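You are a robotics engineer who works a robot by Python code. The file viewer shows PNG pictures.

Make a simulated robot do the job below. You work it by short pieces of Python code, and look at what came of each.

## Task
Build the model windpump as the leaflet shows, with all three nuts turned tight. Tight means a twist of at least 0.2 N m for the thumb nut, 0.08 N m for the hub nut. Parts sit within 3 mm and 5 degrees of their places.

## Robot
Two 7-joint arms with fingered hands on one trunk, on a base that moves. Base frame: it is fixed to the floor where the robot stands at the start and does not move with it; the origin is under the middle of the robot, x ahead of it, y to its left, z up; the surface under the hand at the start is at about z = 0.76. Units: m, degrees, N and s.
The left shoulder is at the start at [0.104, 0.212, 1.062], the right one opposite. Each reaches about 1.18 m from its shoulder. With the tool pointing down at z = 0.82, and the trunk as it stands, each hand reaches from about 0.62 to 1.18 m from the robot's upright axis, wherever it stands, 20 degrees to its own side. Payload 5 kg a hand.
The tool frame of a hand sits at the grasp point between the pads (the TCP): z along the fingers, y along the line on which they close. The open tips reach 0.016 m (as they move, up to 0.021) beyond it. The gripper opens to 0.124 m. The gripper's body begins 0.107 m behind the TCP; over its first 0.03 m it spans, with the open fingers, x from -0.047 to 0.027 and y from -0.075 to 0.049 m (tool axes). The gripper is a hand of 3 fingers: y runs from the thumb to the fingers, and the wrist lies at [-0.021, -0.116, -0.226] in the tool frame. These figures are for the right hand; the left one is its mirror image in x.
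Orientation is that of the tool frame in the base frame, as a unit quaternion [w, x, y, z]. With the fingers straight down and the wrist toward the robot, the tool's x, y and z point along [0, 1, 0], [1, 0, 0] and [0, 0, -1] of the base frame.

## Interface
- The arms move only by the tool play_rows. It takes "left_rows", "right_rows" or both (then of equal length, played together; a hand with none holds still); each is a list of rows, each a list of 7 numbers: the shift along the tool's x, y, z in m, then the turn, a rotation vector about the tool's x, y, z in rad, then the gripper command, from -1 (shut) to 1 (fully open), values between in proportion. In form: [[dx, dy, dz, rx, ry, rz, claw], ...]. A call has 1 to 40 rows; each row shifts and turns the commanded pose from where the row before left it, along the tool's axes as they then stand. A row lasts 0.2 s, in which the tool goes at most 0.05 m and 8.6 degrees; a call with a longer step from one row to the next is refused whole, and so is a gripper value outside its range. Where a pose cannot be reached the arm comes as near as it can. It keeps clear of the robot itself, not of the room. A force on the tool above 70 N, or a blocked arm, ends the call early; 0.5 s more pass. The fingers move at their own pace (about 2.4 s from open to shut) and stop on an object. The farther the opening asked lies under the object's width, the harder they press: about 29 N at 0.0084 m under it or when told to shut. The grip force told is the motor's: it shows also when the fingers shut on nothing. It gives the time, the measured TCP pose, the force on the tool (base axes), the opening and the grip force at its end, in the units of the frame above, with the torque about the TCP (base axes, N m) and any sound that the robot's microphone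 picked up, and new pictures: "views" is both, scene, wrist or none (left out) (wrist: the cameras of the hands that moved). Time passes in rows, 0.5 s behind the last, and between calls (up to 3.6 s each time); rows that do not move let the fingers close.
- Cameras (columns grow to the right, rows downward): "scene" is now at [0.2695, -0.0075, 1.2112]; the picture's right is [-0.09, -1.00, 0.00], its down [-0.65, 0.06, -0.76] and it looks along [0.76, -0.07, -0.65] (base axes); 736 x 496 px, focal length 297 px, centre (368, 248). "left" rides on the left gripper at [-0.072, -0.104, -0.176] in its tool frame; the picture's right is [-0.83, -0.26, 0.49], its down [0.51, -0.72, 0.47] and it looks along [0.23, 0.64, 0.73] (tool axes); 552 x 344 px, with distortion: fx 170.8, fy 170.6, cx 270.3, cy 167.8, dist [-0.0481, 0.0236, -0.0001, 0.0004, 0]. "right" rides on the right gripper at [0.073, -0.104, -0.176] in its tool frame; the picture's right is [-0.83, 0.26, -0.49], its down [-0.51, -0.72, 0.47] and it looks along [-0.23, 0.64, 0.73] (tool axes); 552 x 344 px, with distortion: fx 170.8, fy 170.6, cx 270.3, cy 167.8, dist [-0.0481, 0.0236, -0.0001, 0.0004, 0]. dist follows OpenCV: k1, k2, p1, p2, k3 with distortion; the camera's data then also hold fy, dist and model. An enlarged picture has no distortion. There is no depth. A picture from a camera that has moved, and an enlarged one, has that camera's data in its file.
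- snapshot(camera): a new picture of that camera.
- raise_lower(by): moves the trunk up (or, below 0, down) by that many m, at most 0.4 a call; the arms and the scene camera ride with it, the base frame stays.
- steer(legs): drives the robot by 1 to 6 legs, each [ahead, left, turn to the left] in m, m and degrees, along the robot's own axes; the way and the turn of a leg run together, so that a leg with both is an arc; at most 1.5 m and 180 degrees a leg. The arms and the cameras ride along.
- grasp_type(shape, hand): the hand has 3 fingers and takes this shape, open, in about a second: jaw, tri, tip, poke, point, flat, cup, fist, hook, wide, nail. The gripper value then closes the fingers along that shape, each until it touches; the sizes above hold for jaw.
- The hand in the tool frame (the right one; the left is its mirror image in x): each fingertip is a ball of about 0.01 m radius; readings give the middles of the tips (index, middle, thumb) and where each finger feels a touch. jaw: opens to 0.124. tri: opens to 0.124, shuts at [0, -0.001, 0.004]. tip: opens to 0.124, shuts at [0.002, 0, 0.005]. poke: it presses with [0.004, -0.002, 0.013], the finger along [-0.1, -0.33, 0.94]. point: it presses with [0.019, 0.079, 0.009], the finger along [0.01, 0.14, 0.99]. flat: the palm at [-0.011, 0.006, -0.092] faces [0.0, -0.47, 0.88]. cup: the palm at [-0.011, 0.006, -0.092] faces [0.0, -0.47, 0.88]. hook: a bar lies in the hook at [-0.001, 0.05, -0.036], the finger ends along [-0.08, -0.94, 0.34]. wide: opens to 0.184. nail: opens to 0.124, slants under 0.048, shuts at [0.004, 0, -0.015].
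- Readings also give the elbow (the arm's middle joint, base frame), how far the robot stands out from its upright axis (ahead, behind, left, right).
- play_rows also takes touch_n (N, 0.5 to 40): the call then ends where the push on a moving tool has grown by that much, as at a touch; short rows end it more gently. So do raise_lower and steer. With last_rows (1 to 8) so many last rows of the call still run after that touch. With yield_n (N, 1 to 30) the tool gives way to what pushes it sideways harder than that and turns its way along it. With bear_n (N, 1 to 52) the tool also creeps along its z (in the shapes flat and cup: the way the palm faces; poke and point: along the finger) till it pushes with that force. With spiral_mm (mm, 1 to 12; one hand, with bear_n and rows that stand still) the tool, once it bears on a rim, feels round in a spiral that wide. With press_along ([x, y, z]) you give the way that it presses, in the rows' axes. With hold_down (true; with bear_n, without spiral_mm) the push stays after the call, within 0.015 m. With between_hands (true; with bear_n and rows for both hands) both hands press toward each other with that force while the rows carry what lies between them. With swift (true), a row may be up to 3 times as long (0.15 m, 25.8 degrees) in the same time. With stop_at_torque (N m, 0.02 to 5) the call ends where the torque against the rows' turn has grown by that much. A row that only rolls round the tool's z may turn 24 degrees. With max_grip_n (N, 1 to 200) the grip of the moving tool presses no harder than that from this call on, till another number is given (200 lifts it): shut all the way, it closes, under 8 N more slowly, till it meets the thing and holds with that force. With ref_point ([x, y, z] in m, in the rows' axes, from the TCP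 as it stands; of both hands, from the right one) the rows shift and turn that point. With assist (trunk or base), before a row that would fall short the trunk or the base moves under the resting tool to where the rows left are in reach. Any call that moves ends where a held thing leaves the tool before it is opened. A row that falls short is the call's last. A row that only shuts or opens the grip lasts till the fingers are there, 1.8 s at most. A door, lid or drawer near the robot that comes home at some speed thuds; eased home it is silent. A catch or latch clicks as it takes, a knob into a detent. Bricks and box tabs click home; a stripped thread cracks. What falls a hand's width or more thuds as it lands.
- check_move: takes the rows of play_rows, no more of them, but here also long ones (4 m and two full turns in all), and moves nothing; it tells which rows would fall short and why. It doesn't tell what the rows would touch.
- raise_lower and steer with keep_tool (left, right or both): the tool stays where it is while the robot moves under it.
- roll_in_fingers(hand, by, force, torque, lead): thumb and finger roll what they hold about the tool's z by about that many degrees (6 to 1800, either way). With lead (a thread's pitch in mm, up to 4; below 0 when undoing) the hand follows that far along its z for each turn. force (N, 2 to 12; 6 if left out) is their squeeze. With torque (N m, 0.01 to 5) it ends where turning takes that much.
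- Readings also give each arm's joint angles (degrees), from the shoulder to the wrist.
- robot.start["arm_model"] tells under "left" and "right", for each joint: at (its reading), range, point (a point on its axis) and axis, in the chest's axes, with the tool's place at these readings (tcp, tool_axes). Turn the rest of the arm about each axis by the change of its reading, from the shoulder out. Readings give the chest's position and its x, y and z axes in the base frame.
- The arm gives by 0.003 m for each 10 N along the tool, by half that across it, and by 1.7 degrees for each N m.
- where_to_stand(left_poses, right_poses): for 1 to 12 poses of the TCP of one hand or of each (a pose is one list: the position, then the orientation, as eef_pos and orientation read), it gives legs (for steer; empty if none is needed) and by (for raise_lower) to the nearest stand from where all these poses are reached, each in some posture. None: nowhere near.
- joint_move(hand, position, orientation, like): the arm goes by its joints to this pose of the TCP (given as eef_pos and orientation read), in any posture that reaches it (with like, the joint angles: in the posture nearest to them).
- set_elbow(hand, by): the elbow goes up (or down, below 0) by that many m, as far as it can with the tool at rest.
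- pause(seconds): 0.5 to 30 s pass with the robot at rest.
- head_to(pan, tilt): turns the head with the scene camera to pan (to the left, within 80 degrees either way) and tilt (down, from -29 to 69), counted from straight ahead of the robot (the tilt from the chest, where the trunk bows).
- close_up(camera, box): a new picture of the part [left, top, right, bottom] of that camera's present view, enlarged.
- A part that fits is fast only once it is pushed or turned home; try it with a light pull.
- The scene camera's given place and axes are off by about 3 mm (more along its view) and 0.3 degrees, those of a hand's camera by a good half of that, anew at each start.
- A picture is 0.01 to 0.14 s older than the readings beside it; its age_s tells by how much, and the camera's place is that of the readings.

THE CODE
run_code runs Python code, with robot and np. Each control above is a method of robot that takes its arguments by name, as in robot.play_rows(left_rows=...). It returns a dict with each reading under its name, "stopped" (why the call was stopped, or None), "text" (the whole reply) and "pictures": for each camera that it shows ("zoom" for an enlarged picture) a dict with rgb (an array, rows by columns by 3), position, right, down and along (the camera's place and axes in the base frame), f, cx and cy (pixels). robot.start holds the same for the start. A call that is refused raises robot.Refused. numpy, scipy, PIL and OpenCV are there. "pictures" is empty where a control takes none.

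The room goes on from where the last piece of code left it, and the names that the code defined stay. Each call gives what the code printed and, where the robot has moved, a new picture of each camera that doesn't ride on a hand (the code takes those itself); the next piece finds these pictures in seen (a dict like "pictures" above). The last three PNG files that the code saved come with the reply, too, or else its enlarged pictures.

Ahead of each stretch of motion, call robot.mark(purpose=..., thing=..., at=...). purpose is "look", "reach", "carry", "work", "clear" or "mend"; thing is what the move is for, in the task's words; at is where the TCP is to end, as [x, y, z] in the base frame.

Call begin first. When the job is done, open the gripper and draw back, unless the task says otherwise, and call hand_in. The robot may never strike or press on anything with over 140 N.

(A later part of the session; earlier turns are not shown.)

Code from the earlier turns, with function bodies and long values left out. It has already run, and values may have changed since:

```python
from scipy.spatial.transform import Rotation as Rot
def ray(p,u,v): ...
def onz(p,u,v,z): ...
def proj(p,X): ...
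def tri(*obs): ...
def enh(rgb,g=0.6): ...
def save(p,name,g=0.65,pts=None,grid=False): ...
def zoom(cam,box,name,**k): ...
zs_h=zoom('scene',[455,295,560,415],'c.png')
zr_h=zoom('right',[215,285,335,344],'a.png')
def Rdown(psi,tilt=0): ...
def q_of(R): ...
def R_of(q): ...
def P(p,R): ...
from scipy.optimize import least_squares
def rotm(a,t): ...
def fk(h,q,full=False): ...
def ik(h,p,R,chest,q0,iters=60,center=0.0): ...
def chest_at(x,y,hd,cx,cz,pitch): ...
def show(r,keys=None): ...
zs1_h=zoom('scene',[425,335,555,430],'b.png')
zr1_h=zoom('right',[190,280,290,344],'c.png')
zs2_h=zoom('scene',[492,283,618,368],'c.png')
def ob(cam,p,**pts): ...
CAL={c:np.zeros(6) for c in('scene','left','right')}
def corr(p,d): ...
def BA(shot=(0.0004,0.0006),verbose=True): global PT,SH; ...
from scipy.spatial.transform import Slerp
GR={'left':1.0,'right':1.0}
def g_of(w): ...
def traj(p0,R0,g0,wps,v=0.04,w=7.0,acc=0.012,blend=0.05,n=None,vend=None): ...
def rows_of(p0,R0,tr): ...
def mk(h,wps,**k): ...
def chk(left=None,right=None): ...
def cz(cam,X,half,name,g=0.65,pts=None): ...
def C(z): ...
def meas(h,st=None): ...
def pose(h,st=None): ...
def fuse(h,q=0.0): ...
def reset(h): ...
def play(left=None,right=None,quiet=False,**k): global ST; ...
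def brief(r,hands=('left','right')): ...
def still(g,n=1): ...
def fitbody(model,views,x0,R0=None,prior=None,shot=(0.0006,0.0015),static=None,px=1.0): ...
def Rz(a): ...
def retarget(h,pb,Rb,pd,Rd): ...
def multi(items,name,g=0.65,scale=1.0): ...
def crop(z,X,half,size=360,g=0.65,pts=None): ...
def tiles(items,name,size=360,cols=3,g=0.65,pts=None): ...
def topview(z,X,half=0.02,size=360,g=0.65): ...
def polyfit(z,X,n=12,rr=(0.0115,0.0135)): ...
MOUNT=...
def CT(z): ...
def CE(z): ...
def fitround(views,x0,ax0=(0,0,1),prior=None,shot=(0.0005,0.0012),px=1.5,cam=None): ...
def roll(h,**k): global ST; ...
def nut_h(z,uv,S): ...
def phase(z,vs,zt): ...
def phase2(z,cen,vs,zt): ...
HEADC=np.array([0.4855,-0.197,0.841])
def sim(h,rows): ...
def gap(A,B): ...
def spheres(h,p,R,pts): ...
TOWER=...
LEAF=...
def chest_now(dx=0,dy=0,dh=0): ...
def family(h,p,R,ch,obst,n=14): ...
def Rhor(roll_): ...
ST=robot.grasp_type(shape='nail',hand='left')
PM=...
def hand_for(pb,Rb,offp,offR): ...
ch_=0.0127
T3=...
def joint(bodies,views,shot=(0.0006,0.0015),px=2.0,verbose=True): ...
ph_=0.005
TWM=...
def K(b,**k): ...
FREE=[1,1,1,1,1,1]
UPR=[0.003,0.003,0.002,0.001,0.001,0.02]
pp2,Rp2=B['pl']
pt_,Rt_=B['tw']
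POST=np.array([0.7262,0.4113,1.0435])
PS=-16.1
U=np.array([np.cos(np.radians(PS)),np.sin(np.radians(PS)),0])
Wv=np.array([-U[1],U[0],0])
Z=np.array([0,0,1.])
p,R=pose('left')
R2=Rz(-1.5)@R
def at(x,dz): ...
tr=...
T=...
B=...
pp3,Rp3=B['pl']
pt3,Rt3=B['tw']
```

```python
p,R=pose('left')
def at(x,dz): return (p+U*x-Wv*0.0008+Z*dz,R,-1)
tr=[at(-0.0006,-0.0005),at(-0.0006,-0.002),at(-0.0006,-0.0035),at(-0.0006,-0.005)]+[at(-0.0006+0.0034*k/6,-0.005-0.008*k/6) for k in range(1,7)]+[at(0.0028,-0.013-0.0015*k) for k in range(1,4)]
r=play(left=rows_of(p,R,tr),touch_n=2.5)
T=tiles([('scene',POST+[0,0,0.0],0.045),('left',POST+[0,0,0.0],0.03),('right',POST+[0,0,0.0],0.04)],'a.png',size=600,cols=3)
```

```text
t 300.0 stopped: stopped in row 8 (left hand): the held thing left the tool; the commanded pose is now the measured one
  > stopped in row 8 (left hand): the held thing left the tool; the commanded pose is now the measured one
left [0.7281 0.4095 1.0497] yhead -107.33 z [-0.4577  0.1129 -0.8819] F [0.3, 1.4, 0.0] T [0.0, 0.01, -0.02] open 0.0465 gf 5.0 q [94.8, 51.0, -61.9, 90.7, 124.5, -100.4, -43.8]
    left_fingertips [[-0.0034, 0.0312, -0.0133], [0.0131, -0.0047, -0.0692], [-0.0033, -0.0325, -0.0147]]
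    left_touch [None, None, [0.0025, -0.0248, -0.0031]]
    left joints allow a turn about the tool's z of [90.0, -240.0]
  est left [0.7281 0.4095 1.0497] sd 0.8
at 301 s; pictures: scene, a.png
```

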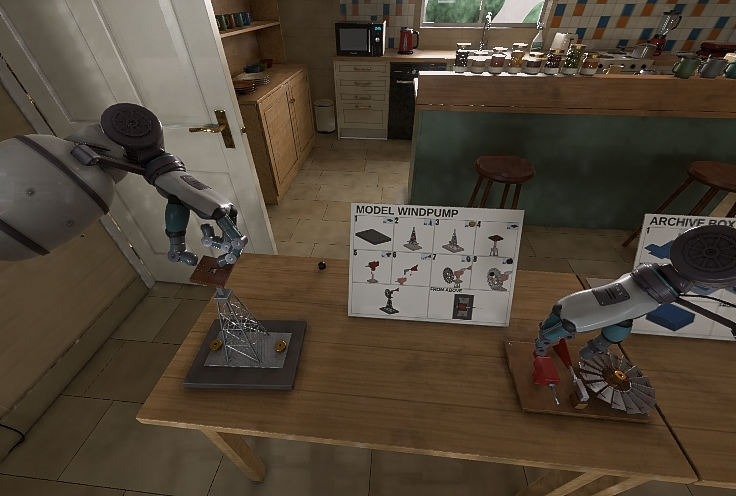

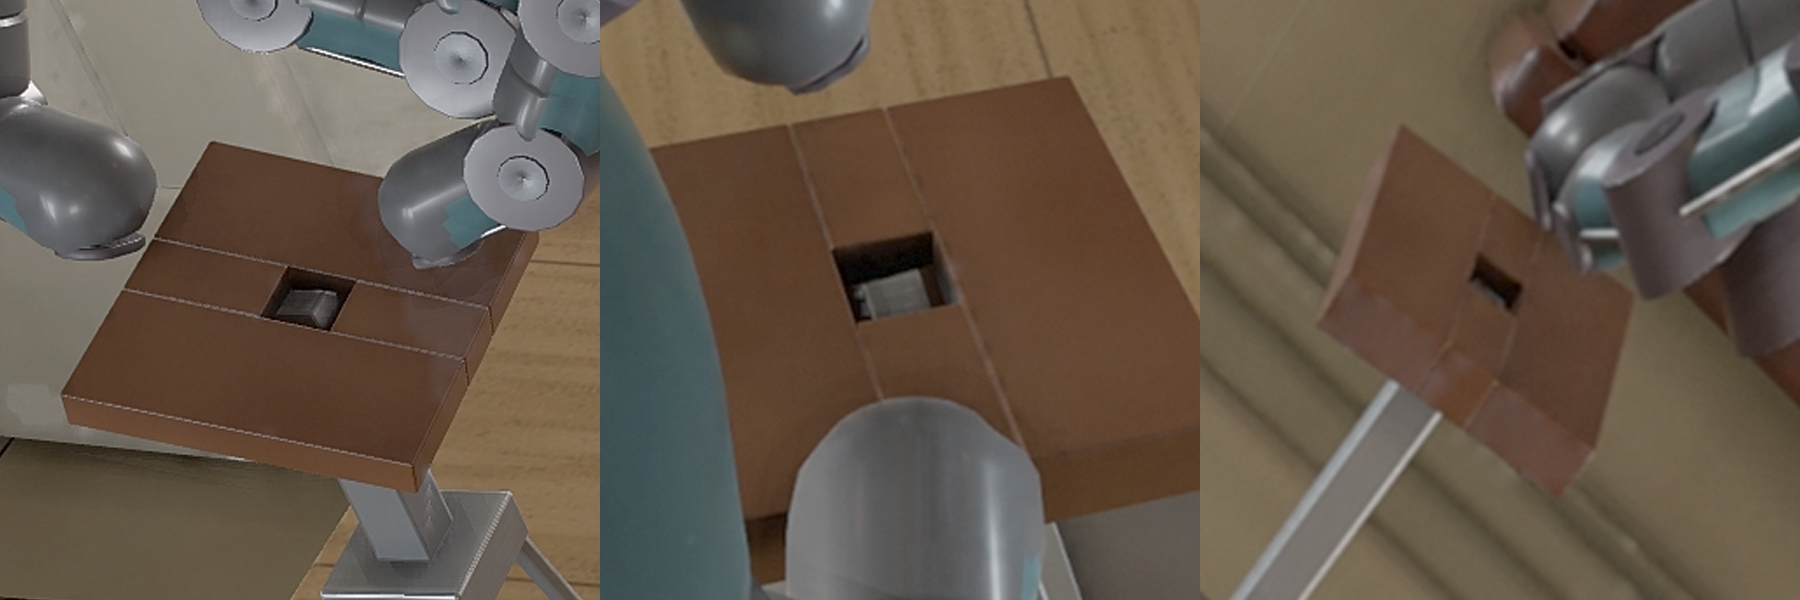

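```python
B=joint({'pl':(PM,POST+[0,0,0.003],Rz(PS),FREE),'tw':(TWM,pt_,Rz(PS),[0.001,0.001,0.0007,0.001,0.001,0.01])},
 [(T[0],{**K('pl',c2=(413,465),c3=(62,394),c4=(212,141),c1=(537,232),b2=(417,492),b3=(70,423),h1=(355,280),h2=(330,331),h3=(261,317),h4=(289,267)),**K('tw',kNL=(322,593),kFR=(510,492),pNL=(377,560),pNR=(428,562),pFR=(453,520))}),
  (T[1],K('pl',h1=(832,248),h2=(933,231),h3=(962,305),h4=(858,323),c2=(1068,76))),
  (T[2],{**K('pl',c2=(1345,278),b2=(1319,323),c3=(1402,126),c1=(1595,449),b1=(1560,495)) ,**K('tw',eNL=[(1388,383),(1232,590)],eFR=[(1441,413),(1298,595)])} if False else {**K('pl',c2=(1345,278),b2=(1319,323),c3=(1402,126),c1=(1595,449)) ,**K('tw',eNL=[(1388,383),(1232,590)],eFR=[(1441,413),(1298,595)])})],px=3)
pp3,Rp3=B['pl']; pt3,Rt3=B['tw']; print('rel',Rt3.T@(pp3-pt3),Rot.from_matrix(Rt3.T@Rp3).as_euler('ZYX',degrees=True))
p,R=pose('left')
for k in ST['left_fingertips']+[ST['left_touch'][2]]: print(Rt3.T@(p+R@np.array(k)-pt3), Rp3.T@(p+R@np.array(k)-pp3))
```

```text
rms 3.22 max 14.7
pl [0.725  0.4097 1.045 ] [-18.31  -6.03  17.18] sd [0.58 0.57 0.63 0.44 0.48 0.33]
tw [0.7261 0.4117 1.0443] [-16.21   0.01  -0.  ] sd [0.7  0.65 0.6  0.06 0.06 0.54]
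rel sd mm [0.5301 0.3965 0.6101]
rel [-0.0005 -0.0021  0.0008] [-2.1055 -6.0336 17.1814]
[ 0.0052 -0.0323  0.0198] [ 0.0088 -0.0232  0.0262]
[0.0468 0.0041 0.0601] [0.053  0.0236 0.0493]
[0.0072 0.0314 0.0189] [0.0083 0.0374 0.0066]
[0.0067 0.0232 0.0062] [ 0.0068  0.0259 -0.0031]
at 301 s; pictures: none, as the robot has not moved
```

```python
robot.mark(purpose='mend',thing='platform',at=[0.728,0.412,1.052])
g=g_of(0.055)
r=play(left=rows_of(p,R,[(p+Wv*0.001+Z*0.001,R,g),(p+Wv*0.002+Z*0.002,R,g)])+still(g,2))
T=tiles([('scene',POST+[0,0,-0.02],0.06),('left',POST+[0,0,-0.01],0.045),('right',POST+[0,0,-0.02],0.06)],'a.png',size=600,cols=3)
```

```text
t 301.8 stopped: None
left [0.7273 0.4113 1.0512] yhead -107.47 z [-0.4572  0.1153 -0.8819] F [-0.6, -0.2, -0.1] T [0.01, 0.01, 0.02] open 0.054 gf 0.0 q [94.9, 51.1, -61.8, 90.6, 124.6, -100.6, -43.7]
    left_mean force [0.09, -0.13, 0.32]
    left_fingertips [[-0.0021, 0.0369, -0.0086], [0.0132, -0.0039, -0.0573], [0.0001, -0.0383, -0.0105]]
    left joints allow a turn about the tool's z of [90.0, -240.0]
  est left [0.728  0.4114 1.0514] sd 0.57
at 302 s; pictures: scene, a.png
```

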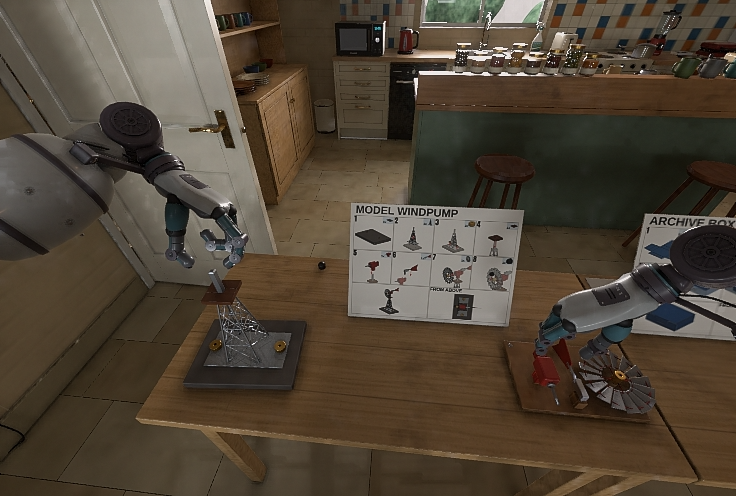

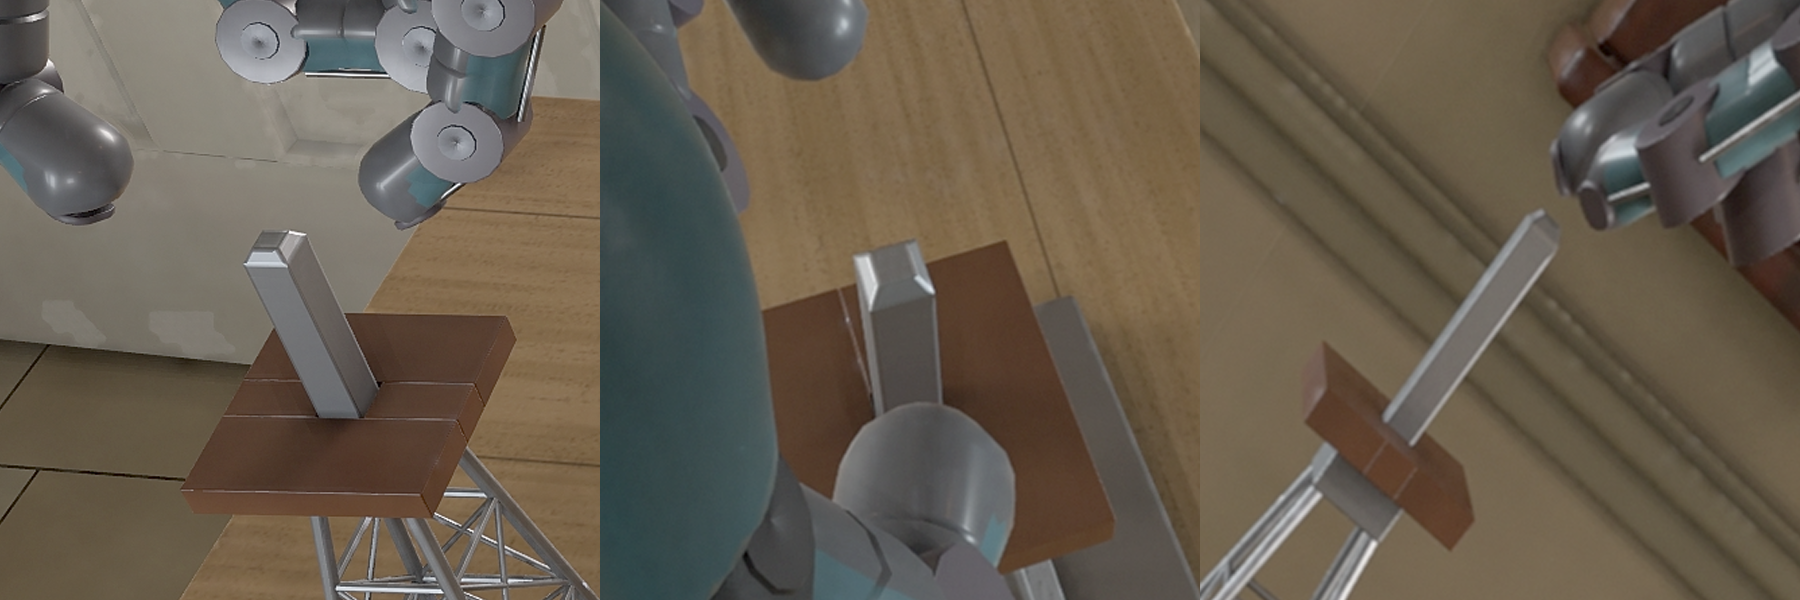

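```python
p,R=pose('left')
e=POST+Wv*0.18+U*0.08; e[2]=1.02; Re=Rdown(PS-90,25)
rows=mk('left',[(p+Z*0.03+Wv*0.012,None,g),(e*0.6+p*0.4+Z*0.05,Slerp([0,1],Rot.from_matrix([R,Re]))(0.6).as_matrix(),g),(e,Re,g)],v=0.03,acc=0.008,blend=0.03)
s=sim('left',rows); print([round(float(gap(b[0],TOWER)),2) for b in s]); chk(left=rows)
robot.mark(purpose='clear',thing='platform',at=[float(a) for a in e])
r=play(left=rows)
robot.mark(purpose='reach',thing='head',at=[0.486,-0.197,0.832])
ST=robot.grasp_type(shape='jaw',hand='right'); GR['right']=1.0; fuse('right'); fuse('left'); brief(ST,['right'])
zlv=cz('left',POST,90,'a.png',pts=[POST])
TH=tiles([('scene',HEADC-[0.01,0,0.015],0.06),('right',HEADC-[0.01,0,0.015],0.06)],'b.png',size=800,cols=2)
```

```text
[-0.04, -0.03, -0.02, 0.0, 0.02, 0.05, 0.07, 0.09, 0.11, 0.12, 0.13, 0.13, 0.13]
every row is in reach
left fingertips at the last pose, as now bent (base frame): [[0.843, 0.535, 1.044], [0.873, 0.586, 1.07], [0.864, 0.601, 1.013]]
t 304.7 stopped: None
left [0.8515 0.5641 1.0213] yhead -106.07 z [-0.1126 -0.408  -0.906 ] F [0.2, -0.1, 0.7] T [0.0, -0.02, -0.01] open 0.0549 gf 0.1 q [84.5, 58.9, -49.3, 70.1, 133.0, -94.6, -84.9]
    left_fingertips [[-0.0021, 0.0369, -0.0086], [0.0132, -0.0039, -0.0573], [-0.0018, -0.0389, -0.0104]]
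    left joints allow a turn about the tool's z of [80.0, -270.0]
  est left [0.8522 0.5631 1.0207] sd 0.58
t 305.6 stopped: None
right [ 0.4829 -0.1944  0.9124] yhead 69.49 z [-0.0016  0.0023 -1.    ] F [-0.8, 0.3, -0.1] T [-0.01, 0.03, 0.0] open 0.1204 gf 0.0 q [105.2, 92.5, -95.5, 120.1, 116.8, -55.8, -65.4]
    right_fingertips [[0.0086, 0.0686, 0.0051], [-0.0162, 0.0661, 0.005], [0.0001, -0.0703, 0.0029]]
at 306 s; pictures: scene, a.png, b.png
```

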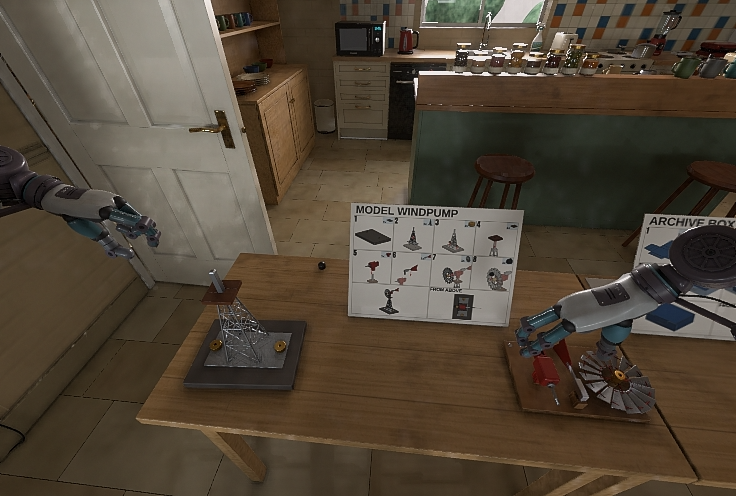

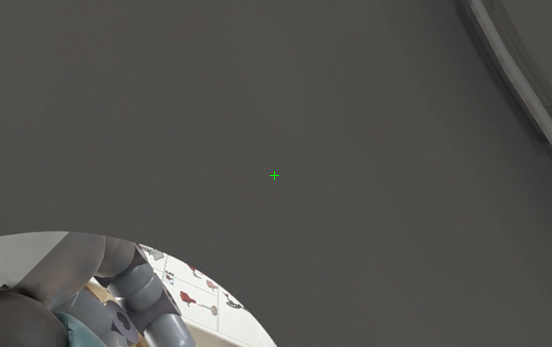

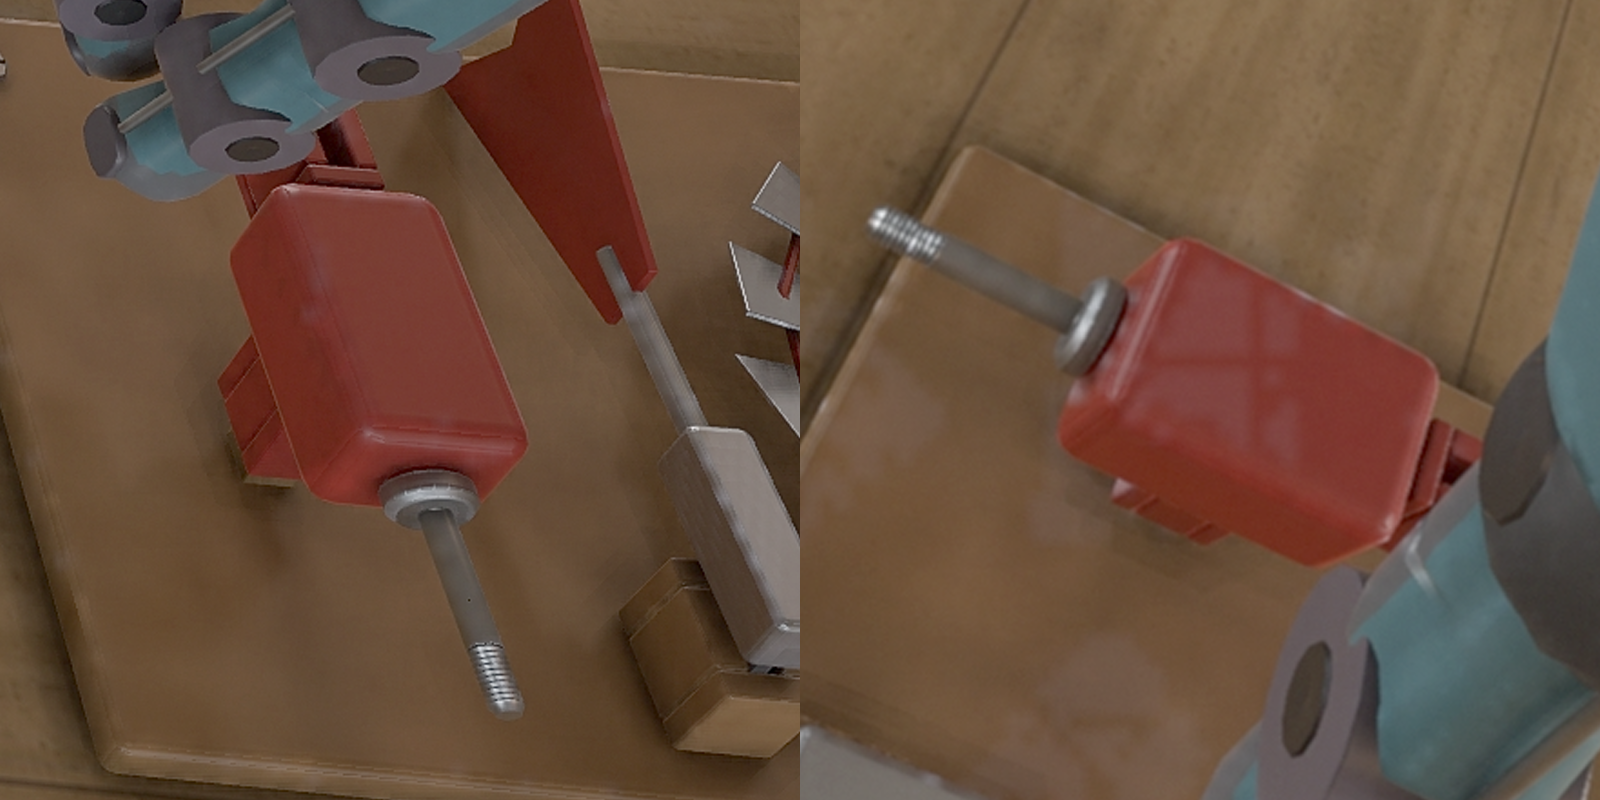

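```python
s_,r_=C(TH[0]),C(TH[1]); a,b,c_,d_,e_=[C(z) for z in(zs_h,zs1_h,zs2_h,zr_h,zr1_h)]
tip=tri((s_,509,712),(r_,874,220),(a,280,388),(b,142,388),(c_,199,358)); print('tip',tip)
col=tri((s_,436,514),(r_,1072,320),(a,277,287),(b,147,293),(c_,174,277)); print('collar',col)
rl=tri((s_,218,384),(c_,86,247),(d_,137,224),(e_,152,158)); fl=tri((s_,249,478),(c_,99,285),(d_,103,285),(e_,121,203)); print('sock RL',rl,'\nFL',fl)
zb=(rl[0][2]+fl[0][2])/2
fr=onz(r_,1113,497,zb); rr_=onz(r_,1203,543,zb); print('FR',fr,'RR',rr_)
SC=(rl[0]+fl[0]+fr+rr_)/4; print('centre',SC)
ax=col[0]-tip[0]; print('axis',np.degrees(np.arctan2(ax[1],ax[0])),np.linalg.norm(ax)); ax=PT['slot']-tip[0]; HY=np.degrees(np.arctan2(ax[1],ax[0])); print(HY)
Rh=Rz(HY)
for n,X in dict(tip=tip[0],col=col[0],slot=PT['slot'],rl=rl[0],fl=fl[0],fr=fr,rr=rr_).items(): print(n,Rh.T@(X-SC))
for n,o in dict(tRL=[(s_,284,188),(r_,1432,366)],tRR=[(s_,434,200),(r_,1392,525)],tFL=[(s_,365,432),(r_,1182,243)],tFR=[(s_,524,441),(r_,1118,403)]).items():
    X=tri(*o); print(n,Rh.T@(X[0]-SC),X[1])
```

```text
tip (array([ 0.4227, -0.1748,  0.8285]), [0.2, 1.3, 0.8, 0.4, 0.5])
collar (array([ 0.4549, -0.1865,  0.8292]), [0.3, 2.1, 0.7, 0.6, 1.5])
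sock RL (array([ 0.5014, -0.1947,  0.7837]), [0.5, 0.3, 0.5, 0.3]) 
FL (array([ 0.4828, -0.1874,  0.785 ]), [0.5, 0.3, 0.3, 0.2])
FR [ 0.4758 -0.2038  0.7844] RR [ 0.4928 -0.2106  0.7844]
centre [ 0.4882 -0.1991  0.7844]
axis -20.09311950064243 0.03423043757152661
-20.016317745070644
tip [-0.0698  0.0005  0.0441]
col [-0.0356  0.0004  0.0449]
slot [0.0345 0.0005 0.0562]
rl [ 0.0109  0.0087 -0.0007]
fl [-0.0091  0.0092  0.0007]
fr [-0.0101 -0.0086  0.    ]
rr [ 0.0083 -0.0092  0.    ]
tRL [0.0187 0.0137 0.0574] [1.3, 1.3]
tRR [ 0.0185 -0.0132  0.0592] [0.6, 0.6]
tFL [-0.0275  0.0139  0.0552] [0.7, 0.7]
tFR [-0.0274 -0.0135  0.0567] [0.7, 0.7]
at 306 s; pictures: none, as the robot has not moved
```

```python
SC=np.array([0.4882,-0.1988,0.7844])
Rg=Rdown(HY+90); tp=SC+Rh@np.array([-0.007,0.0005,0]); tp[2]=0.8325
g=g_of(0.052)
rows=mk('right',[(tp+Z*0.045,Rg,g),(tp,Rg,g)],v=0.012,acc=0.005,blend=0.01)
for i,row in enumerate(rows): row[6]=g
print(len(rows)); rows=still(g,2)+rows
r=play(right=rows)
TH=tiles([('scene',HEADC-[0.01,0,0.015],0.06),('right',HEADC-[0.01,0,0.015],0.06)],'b.png',size=800,cols=2)
```

```text
10
t 310.0 stopped: None
right [ 0.4801 -0.1974  0.8321] yhead 69.85 z [-0.0072  0.0053 -1.    ] F [-0.2, 0.8, 0.3] T [0.0, -0.01, 0.01] open 0.0522 gf 0.0 q [98.4, 89.1, -98.8, 116.2, 116.2, -48.1, -71.5]
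    right_fingertips [[0.0077, 0.0352, 0.005], [-0.0155, 0.036, 0.0033], [0.0001, -0.0365, 0.0038]]
    right joints allow a turn about the tool's z of [40.0, -150.0]
  est right [ 0.4814 -0.1963  0.8324] sd 0.39
at 310 s; pictures: scene, b.png
```

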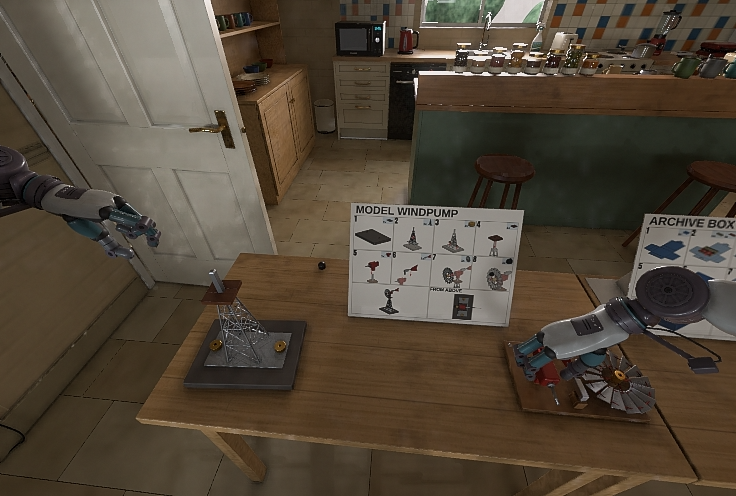

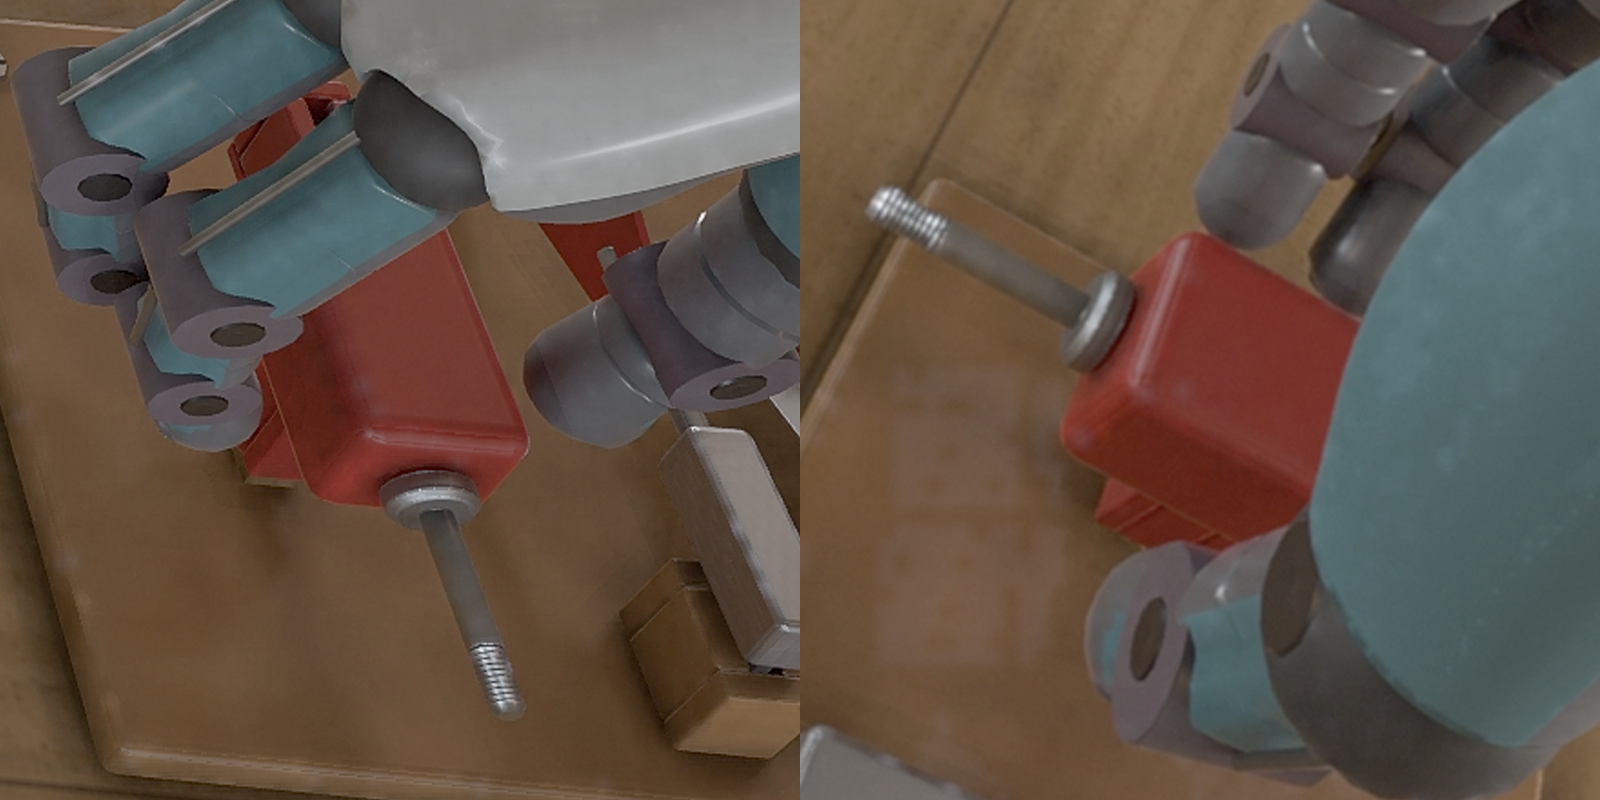

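```python
r2=CE(TH[1])
print('tip',Rh.T@(onz(r2,874,200,0.8288)-SC),'col',Rh.T@(onz(r2,1080,314,0.8288)-SC),'FR',Rh.T@(onz(r2,1096,517,0.7844)-SC))
r=play(right=still(-1,3),max_grip_n=18)
robot.mark(purpose='carry',thing='head',at=[0.72,0.413,1.06])
r=play(right=[[0,0,-d,0,0,0,-1] for d in(0.002,0.004,0.007,0.008,0.008,0.008,0.008,0.005)],touch_n=12)
p,R=pose('right')
TH2=tiles([('scene',p-[0.01,0,0.015],0.06),('right',p-[0.01,0,0.015],0.06)],'b.png',size=800,cols=2)
```

```text
tip [-0.0706 -0.0009  0.0444] col [-0.0364 -0.0011  0.0444] FR [-0.0093 -0.0088  0.    ]
t 312.0 stopped: None
right [ 0.4802 -0.1973  0.8322] yhead 69.85 z [-0.0072  0.0053 -1.    ] F [0.1, 0.1, 0.1] T [0.06, -0.05, 0.02] open 0.028 gf 17.8 q [98.4, 89.1, -98.8, 116.2, 116.2, -48.1, -71.5]
    right_mean force [0.19, 0.12, 0.12]
    right_fingertips [[0.0098, 0.0229, 0.0045], [-0.0157, 0.0238, 0.0046], [-0.0001, -0.0238, 0.0031]]
    right_touch [[0.0087, 0.0159, 0.0048], [-0.016, 0.0157, 0.0046], [0.0004, -0.0164, 0.0035]]
    right joints allow a turn about the tool's z of [40.0, -150.0]
  est right [ 0.4811 -0.1965  0.8324] sd 0.38
t 314.5 stopped: None
right [ 0.4808 -0.1971  0.8833] yhead 69.85 z [-0.0032  0.0046 -1.    ] F [-0.6, 0.8, -1.0] T [-0.02, 0.04, -0.01] open 0.0281 gf 18.2 q [100.3, 91.5, -94.5, 118.8, 116.5, -53.1, -68.0]
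    right_fingertips [[0.0098, 0.0229, 0.0045], [-0.0156, 0.0229, 0.0038], [0.0008, -0.0238, 0.0028]]
    right_touch [[0.0089, 0.0159, 0.0048], [-0.0147, 0.0159, 0.0033], [0.0008, -0.016, 0.0037]]
    right joints allow a turn about the tool's z of [190.0, -150.0]
  est right [ 0.4811 -0.1968  0.8826] sd 0.42
at 315 s; pictures: scene, b.png
```

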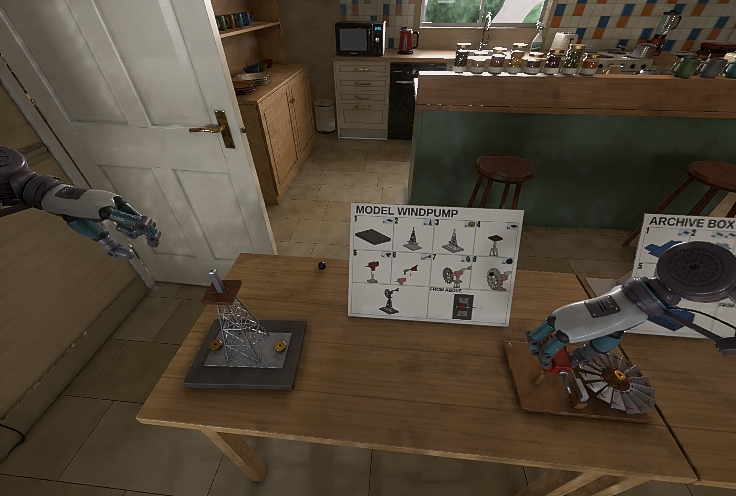

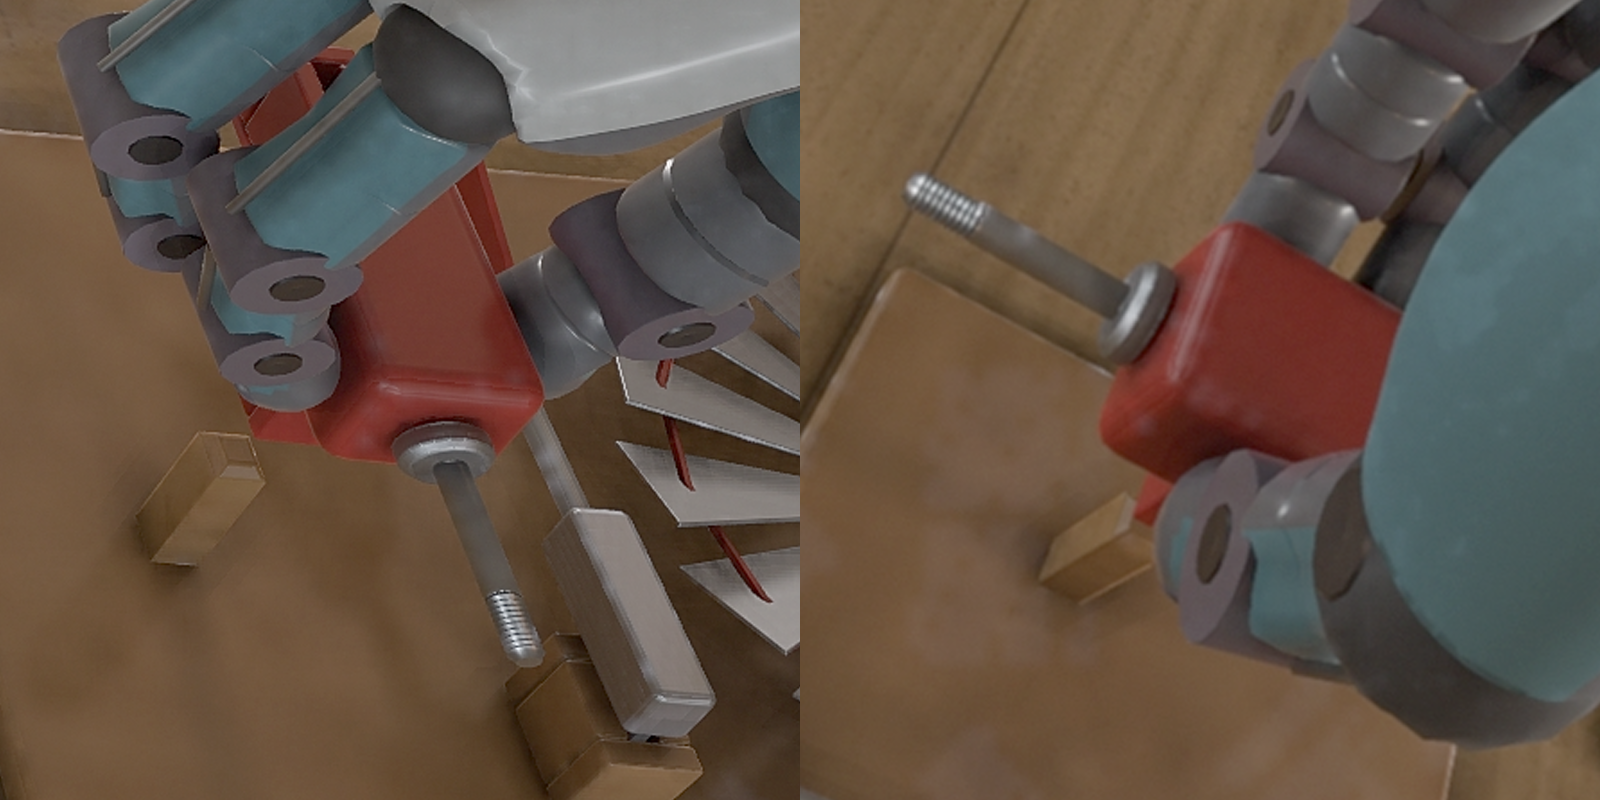

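```python
s_,r_=C(TH2[0]),C(TH2[1])
print('board screw z',PT['screw'][2])
for zb in(0.771,0.772):
    X=np.array([onz(s_,*uv,zb) for uv in[(137,518),(152,563),(194,566)]]); Y=np.array([onz(r_,*uv,zb) for uv in[(1040,579),(1080,604)]])
    print([Rh.T@(x-SC) for x in X],[Rh.T@(x-SC) for x in Y])
print('peg top',nut_h(s_,(233,450),SC))
p,R=pose('right')
print('tip',tri((s_,525,660),(r_,912,186)),'col',tri((s_,451,466),(r_,1119,307)))
```

```text
board screw z 0.7735299703815711
[array([ 0.0061,  0.0034, -0.0134]), array([-0.0037,  0.0034, -0.0134]), array([-0.0035, -0.0053, -0.0134])] [array([-0.0045, -0.0051, -0.0134]), array([ 0.0053, -0.0061, -0.0134])]
[array([ 0.0056,  0.0039, -0.0124]), array([-0.0042,  0.0039, -0.0124]), array([-0.004 , -0.0048, -0.0124])] [array([-0.0048, -0.0054, -0.0124]), array([ 0.005 , -0.0065, -0.0124])]
peg top (np.float64(0.8127513198694932), np.float64(0.0008638845172645499))
tip (array([ 0.4217, -0.1754,  0.878 ]), [0.5, 0.5]) col (array([ 0.4539, -0.1884,  0.8779]), [0.8, 0.8])
at 315 s; pictures: none, as the robot has not moved
```

```python
HM=dict(tip=(-0.0705,0,0.0444),col=(-0.0362,0,0.0444),slot=(0.034,0,0.056),sNL=(-0.0095,0.0092,0),sNR=(-0.0095,-0.0092,0),sFL=(0.0095,0.0092,0),sFR=(0.0095,-0.0092,0),
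 eNL=[(-0.0095,0.0092,0),(-0.0095,0.0092,0.025)],eNR=[(-0.0095,-0.0092,0),(-0.0095,-0.0092,0.025)],eFL=[(0.0095,0.0092,0),(0.0095,0.0092,0.025)],eFR=[(0.0095,-0.0092,0),(0.0095,-0.0092,0.025)],axis=[(-0.07,0,0.0444),(-0.036,0,0.0444)])
Rg0=Rdown(69.85)@Rot.from_rotvec([0,0,0]).as_matrix(); Rg0=R
HDp=Rg0.T@(SC+Rh@np.array([0.0005,-0.0006,0])-np.array([0.4811,-0.1965,0.8324])); HDR=Rg0.T@Rz(-20.3)
POST=np.array([0.7264,0.4114,1.0440]); PS=-16.2
e,Re=hand_for(POST+Z*0.016,Rz(PS),HDp,HDR); print(e)
rr=mk('right',[(p+Z*0.09+[0.0,0.02,0],None,-1),([0.60,0.22,1.14],Re,-1),(e+Z*0.03-Wv*0.02,Re,-1),(e,Re,-1)],v=0.035,acc=0.007,blend=0.07)
s=sim('right',rr); print(len(rr),[round(float(gap(b[0],LEAF)),2) for b in s],[round(b[2]) for b in s])
def los(h,p,R,X,q0=None):
    q,e_,m,pts=ik(h,p,R,chest_now(),q0 if q0 is not None else ST[h+'_joint angles'],iters=60,center=0.05)
    S=spheres(h,np.array(p),R,pts); cam=S[-1,:3]; line=np.array([np.r_[cam+(X-cam)*t,0] for t in np.linspace(0.1,1,20)])
    c=dict(MOUNT[h]); c.update(f=170.8,cx=270.3,cy=167.8)
    return round(e_,4),round(m),round(float(gap(S[:16],line)),3),round(float(gap(S[16:-1],line)),3),proj(c,R.T@(X-p)).round(),cam.round(3)
for yaw,tl,du in[(-65,15,0.06),(-60,25,0.05),(-75,20,0.07),(-50,25,0.03),(-45,35,0.03),(-60,35,0.06)]:
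    le=POST+Wv*0.19+U*du; le[2]=1.0
    print(yaw,tl,du,los('left',le,Rdown(yaw,tl),POST+Z*0.01),los('left',le,Rdown(yaw,tl),POST+Z*0.016-U*0.07)[2:5])
```

```text
[0.7188 0.4139 1.108 ]
28 [0.15, 0.15, 0.16, 0.18, 0.19, 0.2, 0.21, 0.22, 0.23, 0.23, 0.24, 0.25, 0.26, 0.26, 0.27, 0.28, 0.28, 0.29, 0.28, 0.28, 0.27, 0.27, 0.26, 0.26, 0.26, 0.25, 0.25, 0.25] [25, 24, 23, 22, 20, 18, 16, 15, 14, 13, 12, 12, 12, 13, 14, 16, 18, 20, 23, 27, 30, 34, 38, 41, 39, 38, 38, 38]
-65 15 0.06 (np.float64(0.0), 46, 0.069, 0.049, array([344.,  66.]), array([0.709, 0.679, 1.143])) (0.071, 0.055, array([411.,  31.]))
-60 25 0.05 (np.float64(0.0), 32, 0.07, 0.049, array([349.,  77.]), array([0.68 , 0.69 , 1.116])) (0.071, 0.055, array([411.,  42.]))
-75 20 0.07 (np.float64(0.0), 39, 0.058, 0.048, array([330.,  77.]), array([0.735, 0.708, 1.13 ])) (0.056, 0.054, array([384.,  43.]))
-50 25 0.03 (np.float64(0.0), 34, 0.069, 0.05, array([356.,  76.]), array([0.644, 0.668, 1.116])) (0.07, 0.054, array([422.,  42.]))
-45 35 0.03 (np.float64(0.0225), 0, 0.07, 0.051, array([366.,  81.]), array([0.625, 0.666, 1.085])) (0.07, 0.054, array([432.,  41.]))
-60 35 0.06 (np.float64(0.0), 23, 0.071, 0.05, array([357.,  85.]), array([0.68 , 0.702, 1.085])) (0.072, 0.055, array([418.,  45.]))
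at 315 s; pictures: none, as the robot has not moved
```

```python
le=POST+Wv*0.19+U*0.06; le[2]=1.02
ll=mk('left',[(le,Rdown(-65,28),GR['left'])],v=0.01,w=3,acc=0.003); print(len(ll))
chk(left=ll+still(GR['left'],len(rr)-len(ll)),right=rr)
robot.mark(purpose='carry',thing='head',at=[float(e[0]),float(e[1]),1.064])
r=play(left=ll,right=rr)
X=POST+Z*0.025-U*0.015
TH=tiles([('scene',X,0.065),('left',X,0.065),('right',X,0.06)],'b.png',size=640,cols=3)
```

```text
18
every row is in reach
left fingertips at the last pose, as now bent (base frame): [[0.848, 0.55, 1.045], [0.837, 0.609, 1.068], [0.82, 0.611, 1.01]]
right fingertips at the last pose, as now bent (base frame): [[0.715, 0.439, 1.103], [0.738, 0.432, 1.104], [0.71, 0.392, 1.105]]
t 320.4 stopped: None
left [0.8383 0.5763 1.0191] yhead -65.21 z [ 0.1923 -0.4232 -0.8854] F [-0.2, -0.5, -0.3] T [0.02, -0.02, 0.03] open 0.0549 gf 0.1 q [68.1, 80.1, -46.7, 97.2, 139.1, -45.4, -67.3]
    left_fingertips [[-0.0021, 0.0369, -0.0086], [0.0132, -0.0039, -0.0573], [-0.0018, -0.0389, -0.0104]]
    left joints allow a turn about the tool's z of [140.0, -30.0]
right [0.718  0.4148 1.1062] yhead 74.13 z [-0.0023 -0.0017 -1.    ] F [-0.1, 0.4, -1.3] T [0.02, 0.02, -0.01] open 0.028 gf 18.8 q [122.3, 16.3, -88.4, 100.4, 96.6, -55.3, 0.5]
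    right_fingertips [[0.009, 0.0228, 0.003], [-0.0156, 0.0229, 0.0038], [0.0008, -0.0238, 0.0028]]
    right_touch [[0.0088, 0.0155, 0.0059], [-0.0146, 0.016, 0.0037], [0.0012, -0.0153, 0.0028]]
    right joints allow a turn about the tool's z of [190.0, -160.0]
  est left [0.8371 0.5771 1.0198] sd 0.37
  est right [0.7182 0.4146 1.1065] sd 0.72
at 320 s; pictures: scene, b.png
```

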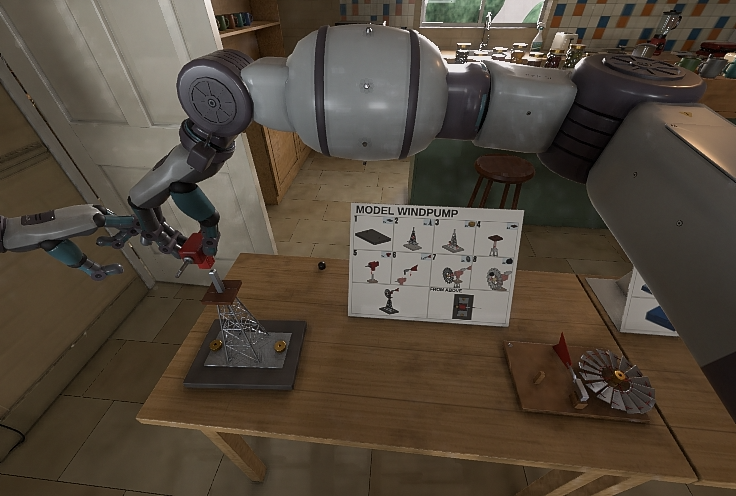

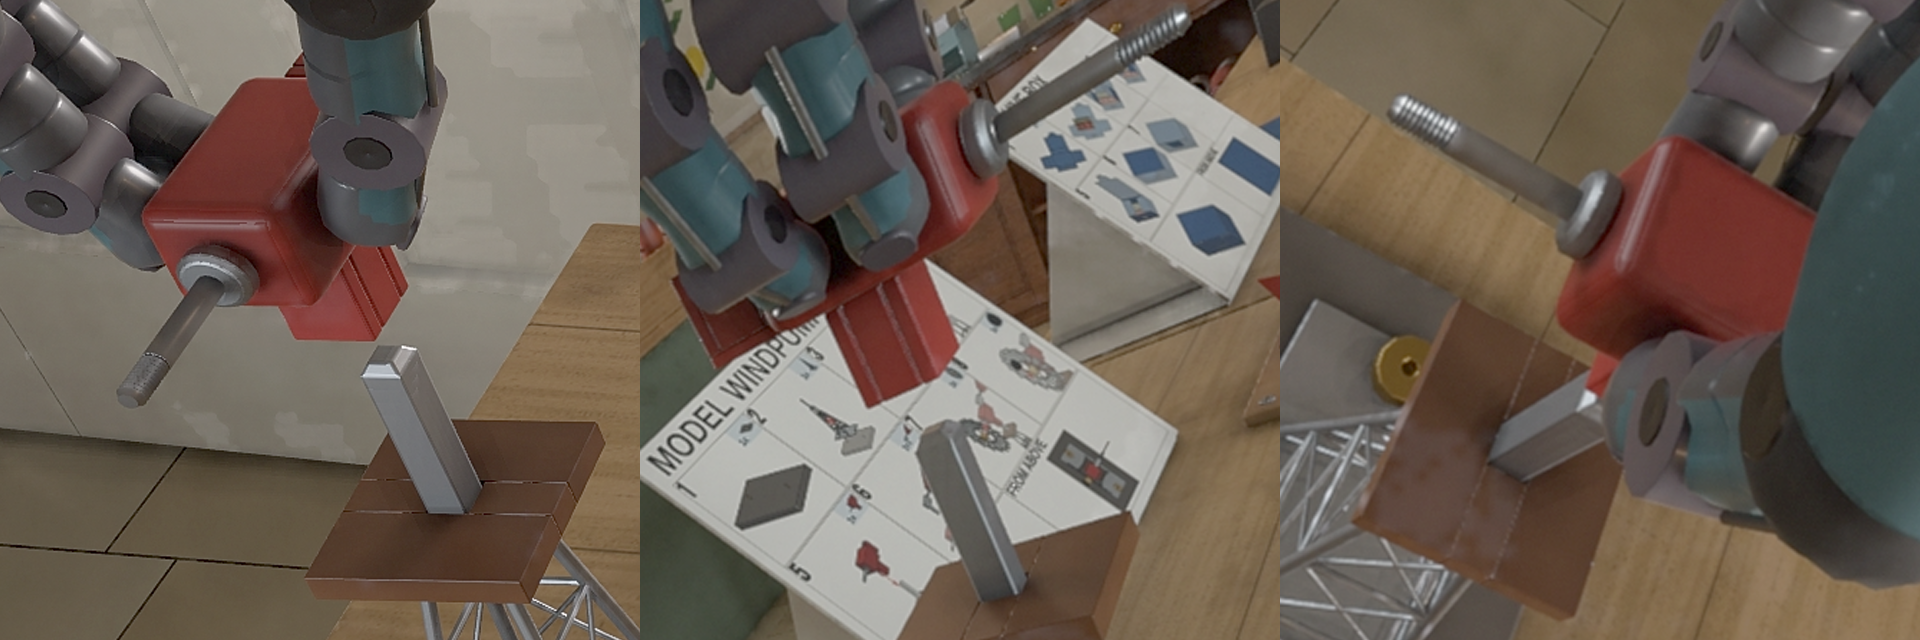

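```python
TH2=tiles([('scene',POST+Z*0.005,0.03),('left',POST+Z*0.005,0.035)],'b.png',size=800,cols=2)
```

```text
at 320 s; pictures: b.png
```

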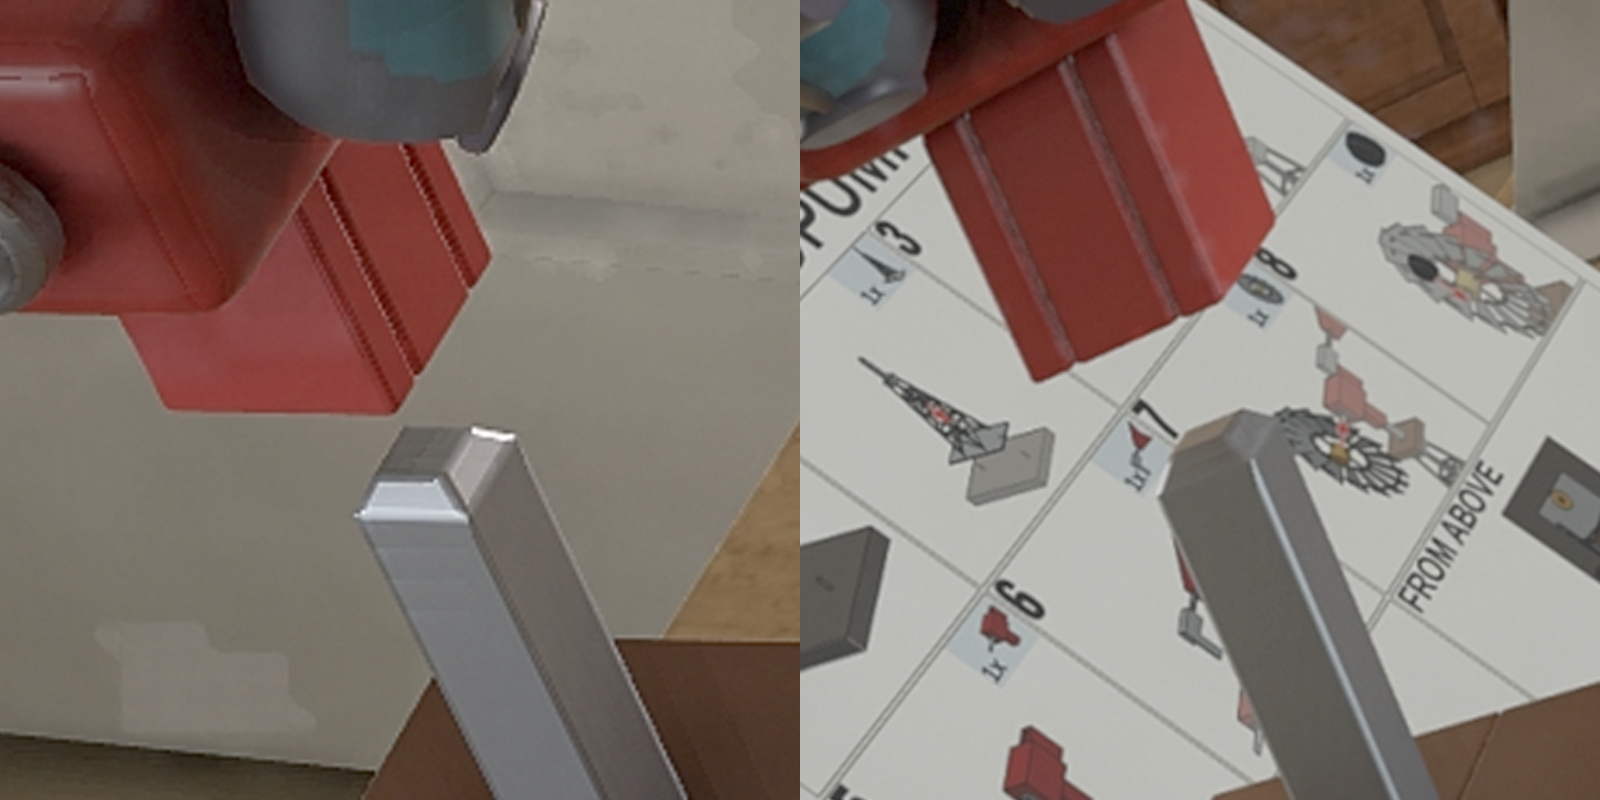

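```python
for k in list(HM):
    if k[0] in 'se' and k not in('slot',):
        HM[k]=[tuple(np.array(a)*[1,0.0095/0.0092,1]) for a in HM[k]] if isinstance(HM[k],list) else tuple(np.array(HM[k])*[1,0.0095/0.0092,1])
views=[(TH2[0],{**K('hd',sNL=(167,409),sNR=(397,414),sFR=(493,255),eNL=(120,317),eFR=(443,146)),**K('tw',top=(423,454),eNL=[(358,516),(490,797)],eNR=[(471,520),(604,797)],eFR=[(515,440),(688,797)])}),
 (TH2[1],{**K('hd',sFL=(1036,382),sNL=(1222,299),sNR=(1277,216),eFL=(924,137),eNR=(1187,0),eNL=(1112,38)),**K('tw',top=(1222,422),eFL=[(1160,497),(1283,797)],eNL=[(1250,460),(1392,797)],eNR=[(1284,432),(1435,797)])}),
 (TH[0],K('hd',tip=(127,399),col=(208,288))),(TH[1],K('hd',tip=(1187,15),axis=[(1010,122),(1100,68)])),(TH[2],K('hd',tip=(1392,105),axis=[(1470,148),(1560,198)]))]
B=joint({'hd':(HM,POST+Z*0.016,Rz(PS),FREE),'tw':(TWM,POST,Rz(PS),[0.001,0.001,0.001,0.002,0.002,0.007])},views,px=2.5)
ph3,Rh3=B['hd']; pt3,Rt3=B['tw']; print('rel',Rt3.T@(ph3-pt3),Rot.from_matrix(Rt3.T@Rh3).as_euler('ZYX',degrees=True))
```

```text
rms 3.74 max 16.2
hd [0.726  0.4118 1.0594] [-16.49  -0.81  -0.22] sd [0.5  0.65 0.59 0.47 0.24 0.33]
tw [0.7264 0.4096 1.0442] [-16.26  -0.13   0.03] sd [0.51 0.65 0.62 0.11 0.13 0.38]
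rel sd mm [0.1668 0.1735 0.3276]
rel [-0.001   0.0021  0.0152] [-0.235  -0.6751 -0.2487]
at 320 s; pictures: none, as the robot has not moved
```

```python
B2=joint({'hd':(HM,POST+Z*0.016,Rz(PS),FREE),'tw':(TWM,POST,Rz(PS),[0.001,0.001,0.001,0.002,0.002,0.007])},views[:2],px=2.5)
ph4,Rh4=B2['hd']; pt4,Rt4=B2['tw']; print('rel',Rt4.T@(ph4-pt4),Rot.from_matrix(Rt4.T@Rh4).as_euler('ZYX',degrees=True))
tp_=tri((C(TH[0]),127,399),(C(TH[1]),1187,15),(C(TH[2]),1392,105)); cl=tri((C(TH[0]),208,288),(C(TH[2]),1578,211))
print(tp_,cl,Rh4.T@(tp_[0]-ph4),Rh4.T@(cl[0]-ph4))
```

```text
rms 3.88 max 15.9
hd [0.7257 0.4132 1.0602] [-17.02  -0.02  -0.82] sd [0.61 0.72 0.62 0.69 0.36 0.54]
tw [0.7263 0.4111 1.0448] [-16.25  -0.13   0.04] sd [0.62 0.72 0.66 0.11 0.13 0.38]
rel sd mm [0.1715 0.1819 0.3376]
rel [-0.0012  0.0019  0.0154] [-0.7711  0.1024 -0.8648]
(array([0.6578, 0.4322, 1.1027]), [1.4, 1.1, 1.0]) (array([0.6939, 0.4246, 1.0978]), [1.5, 1.5]) [-0.0704 -0.0023  0.0425] [-0.0337  0.0011  0.0377]
at 320 s; pictures: none, as the robot has not moved
```

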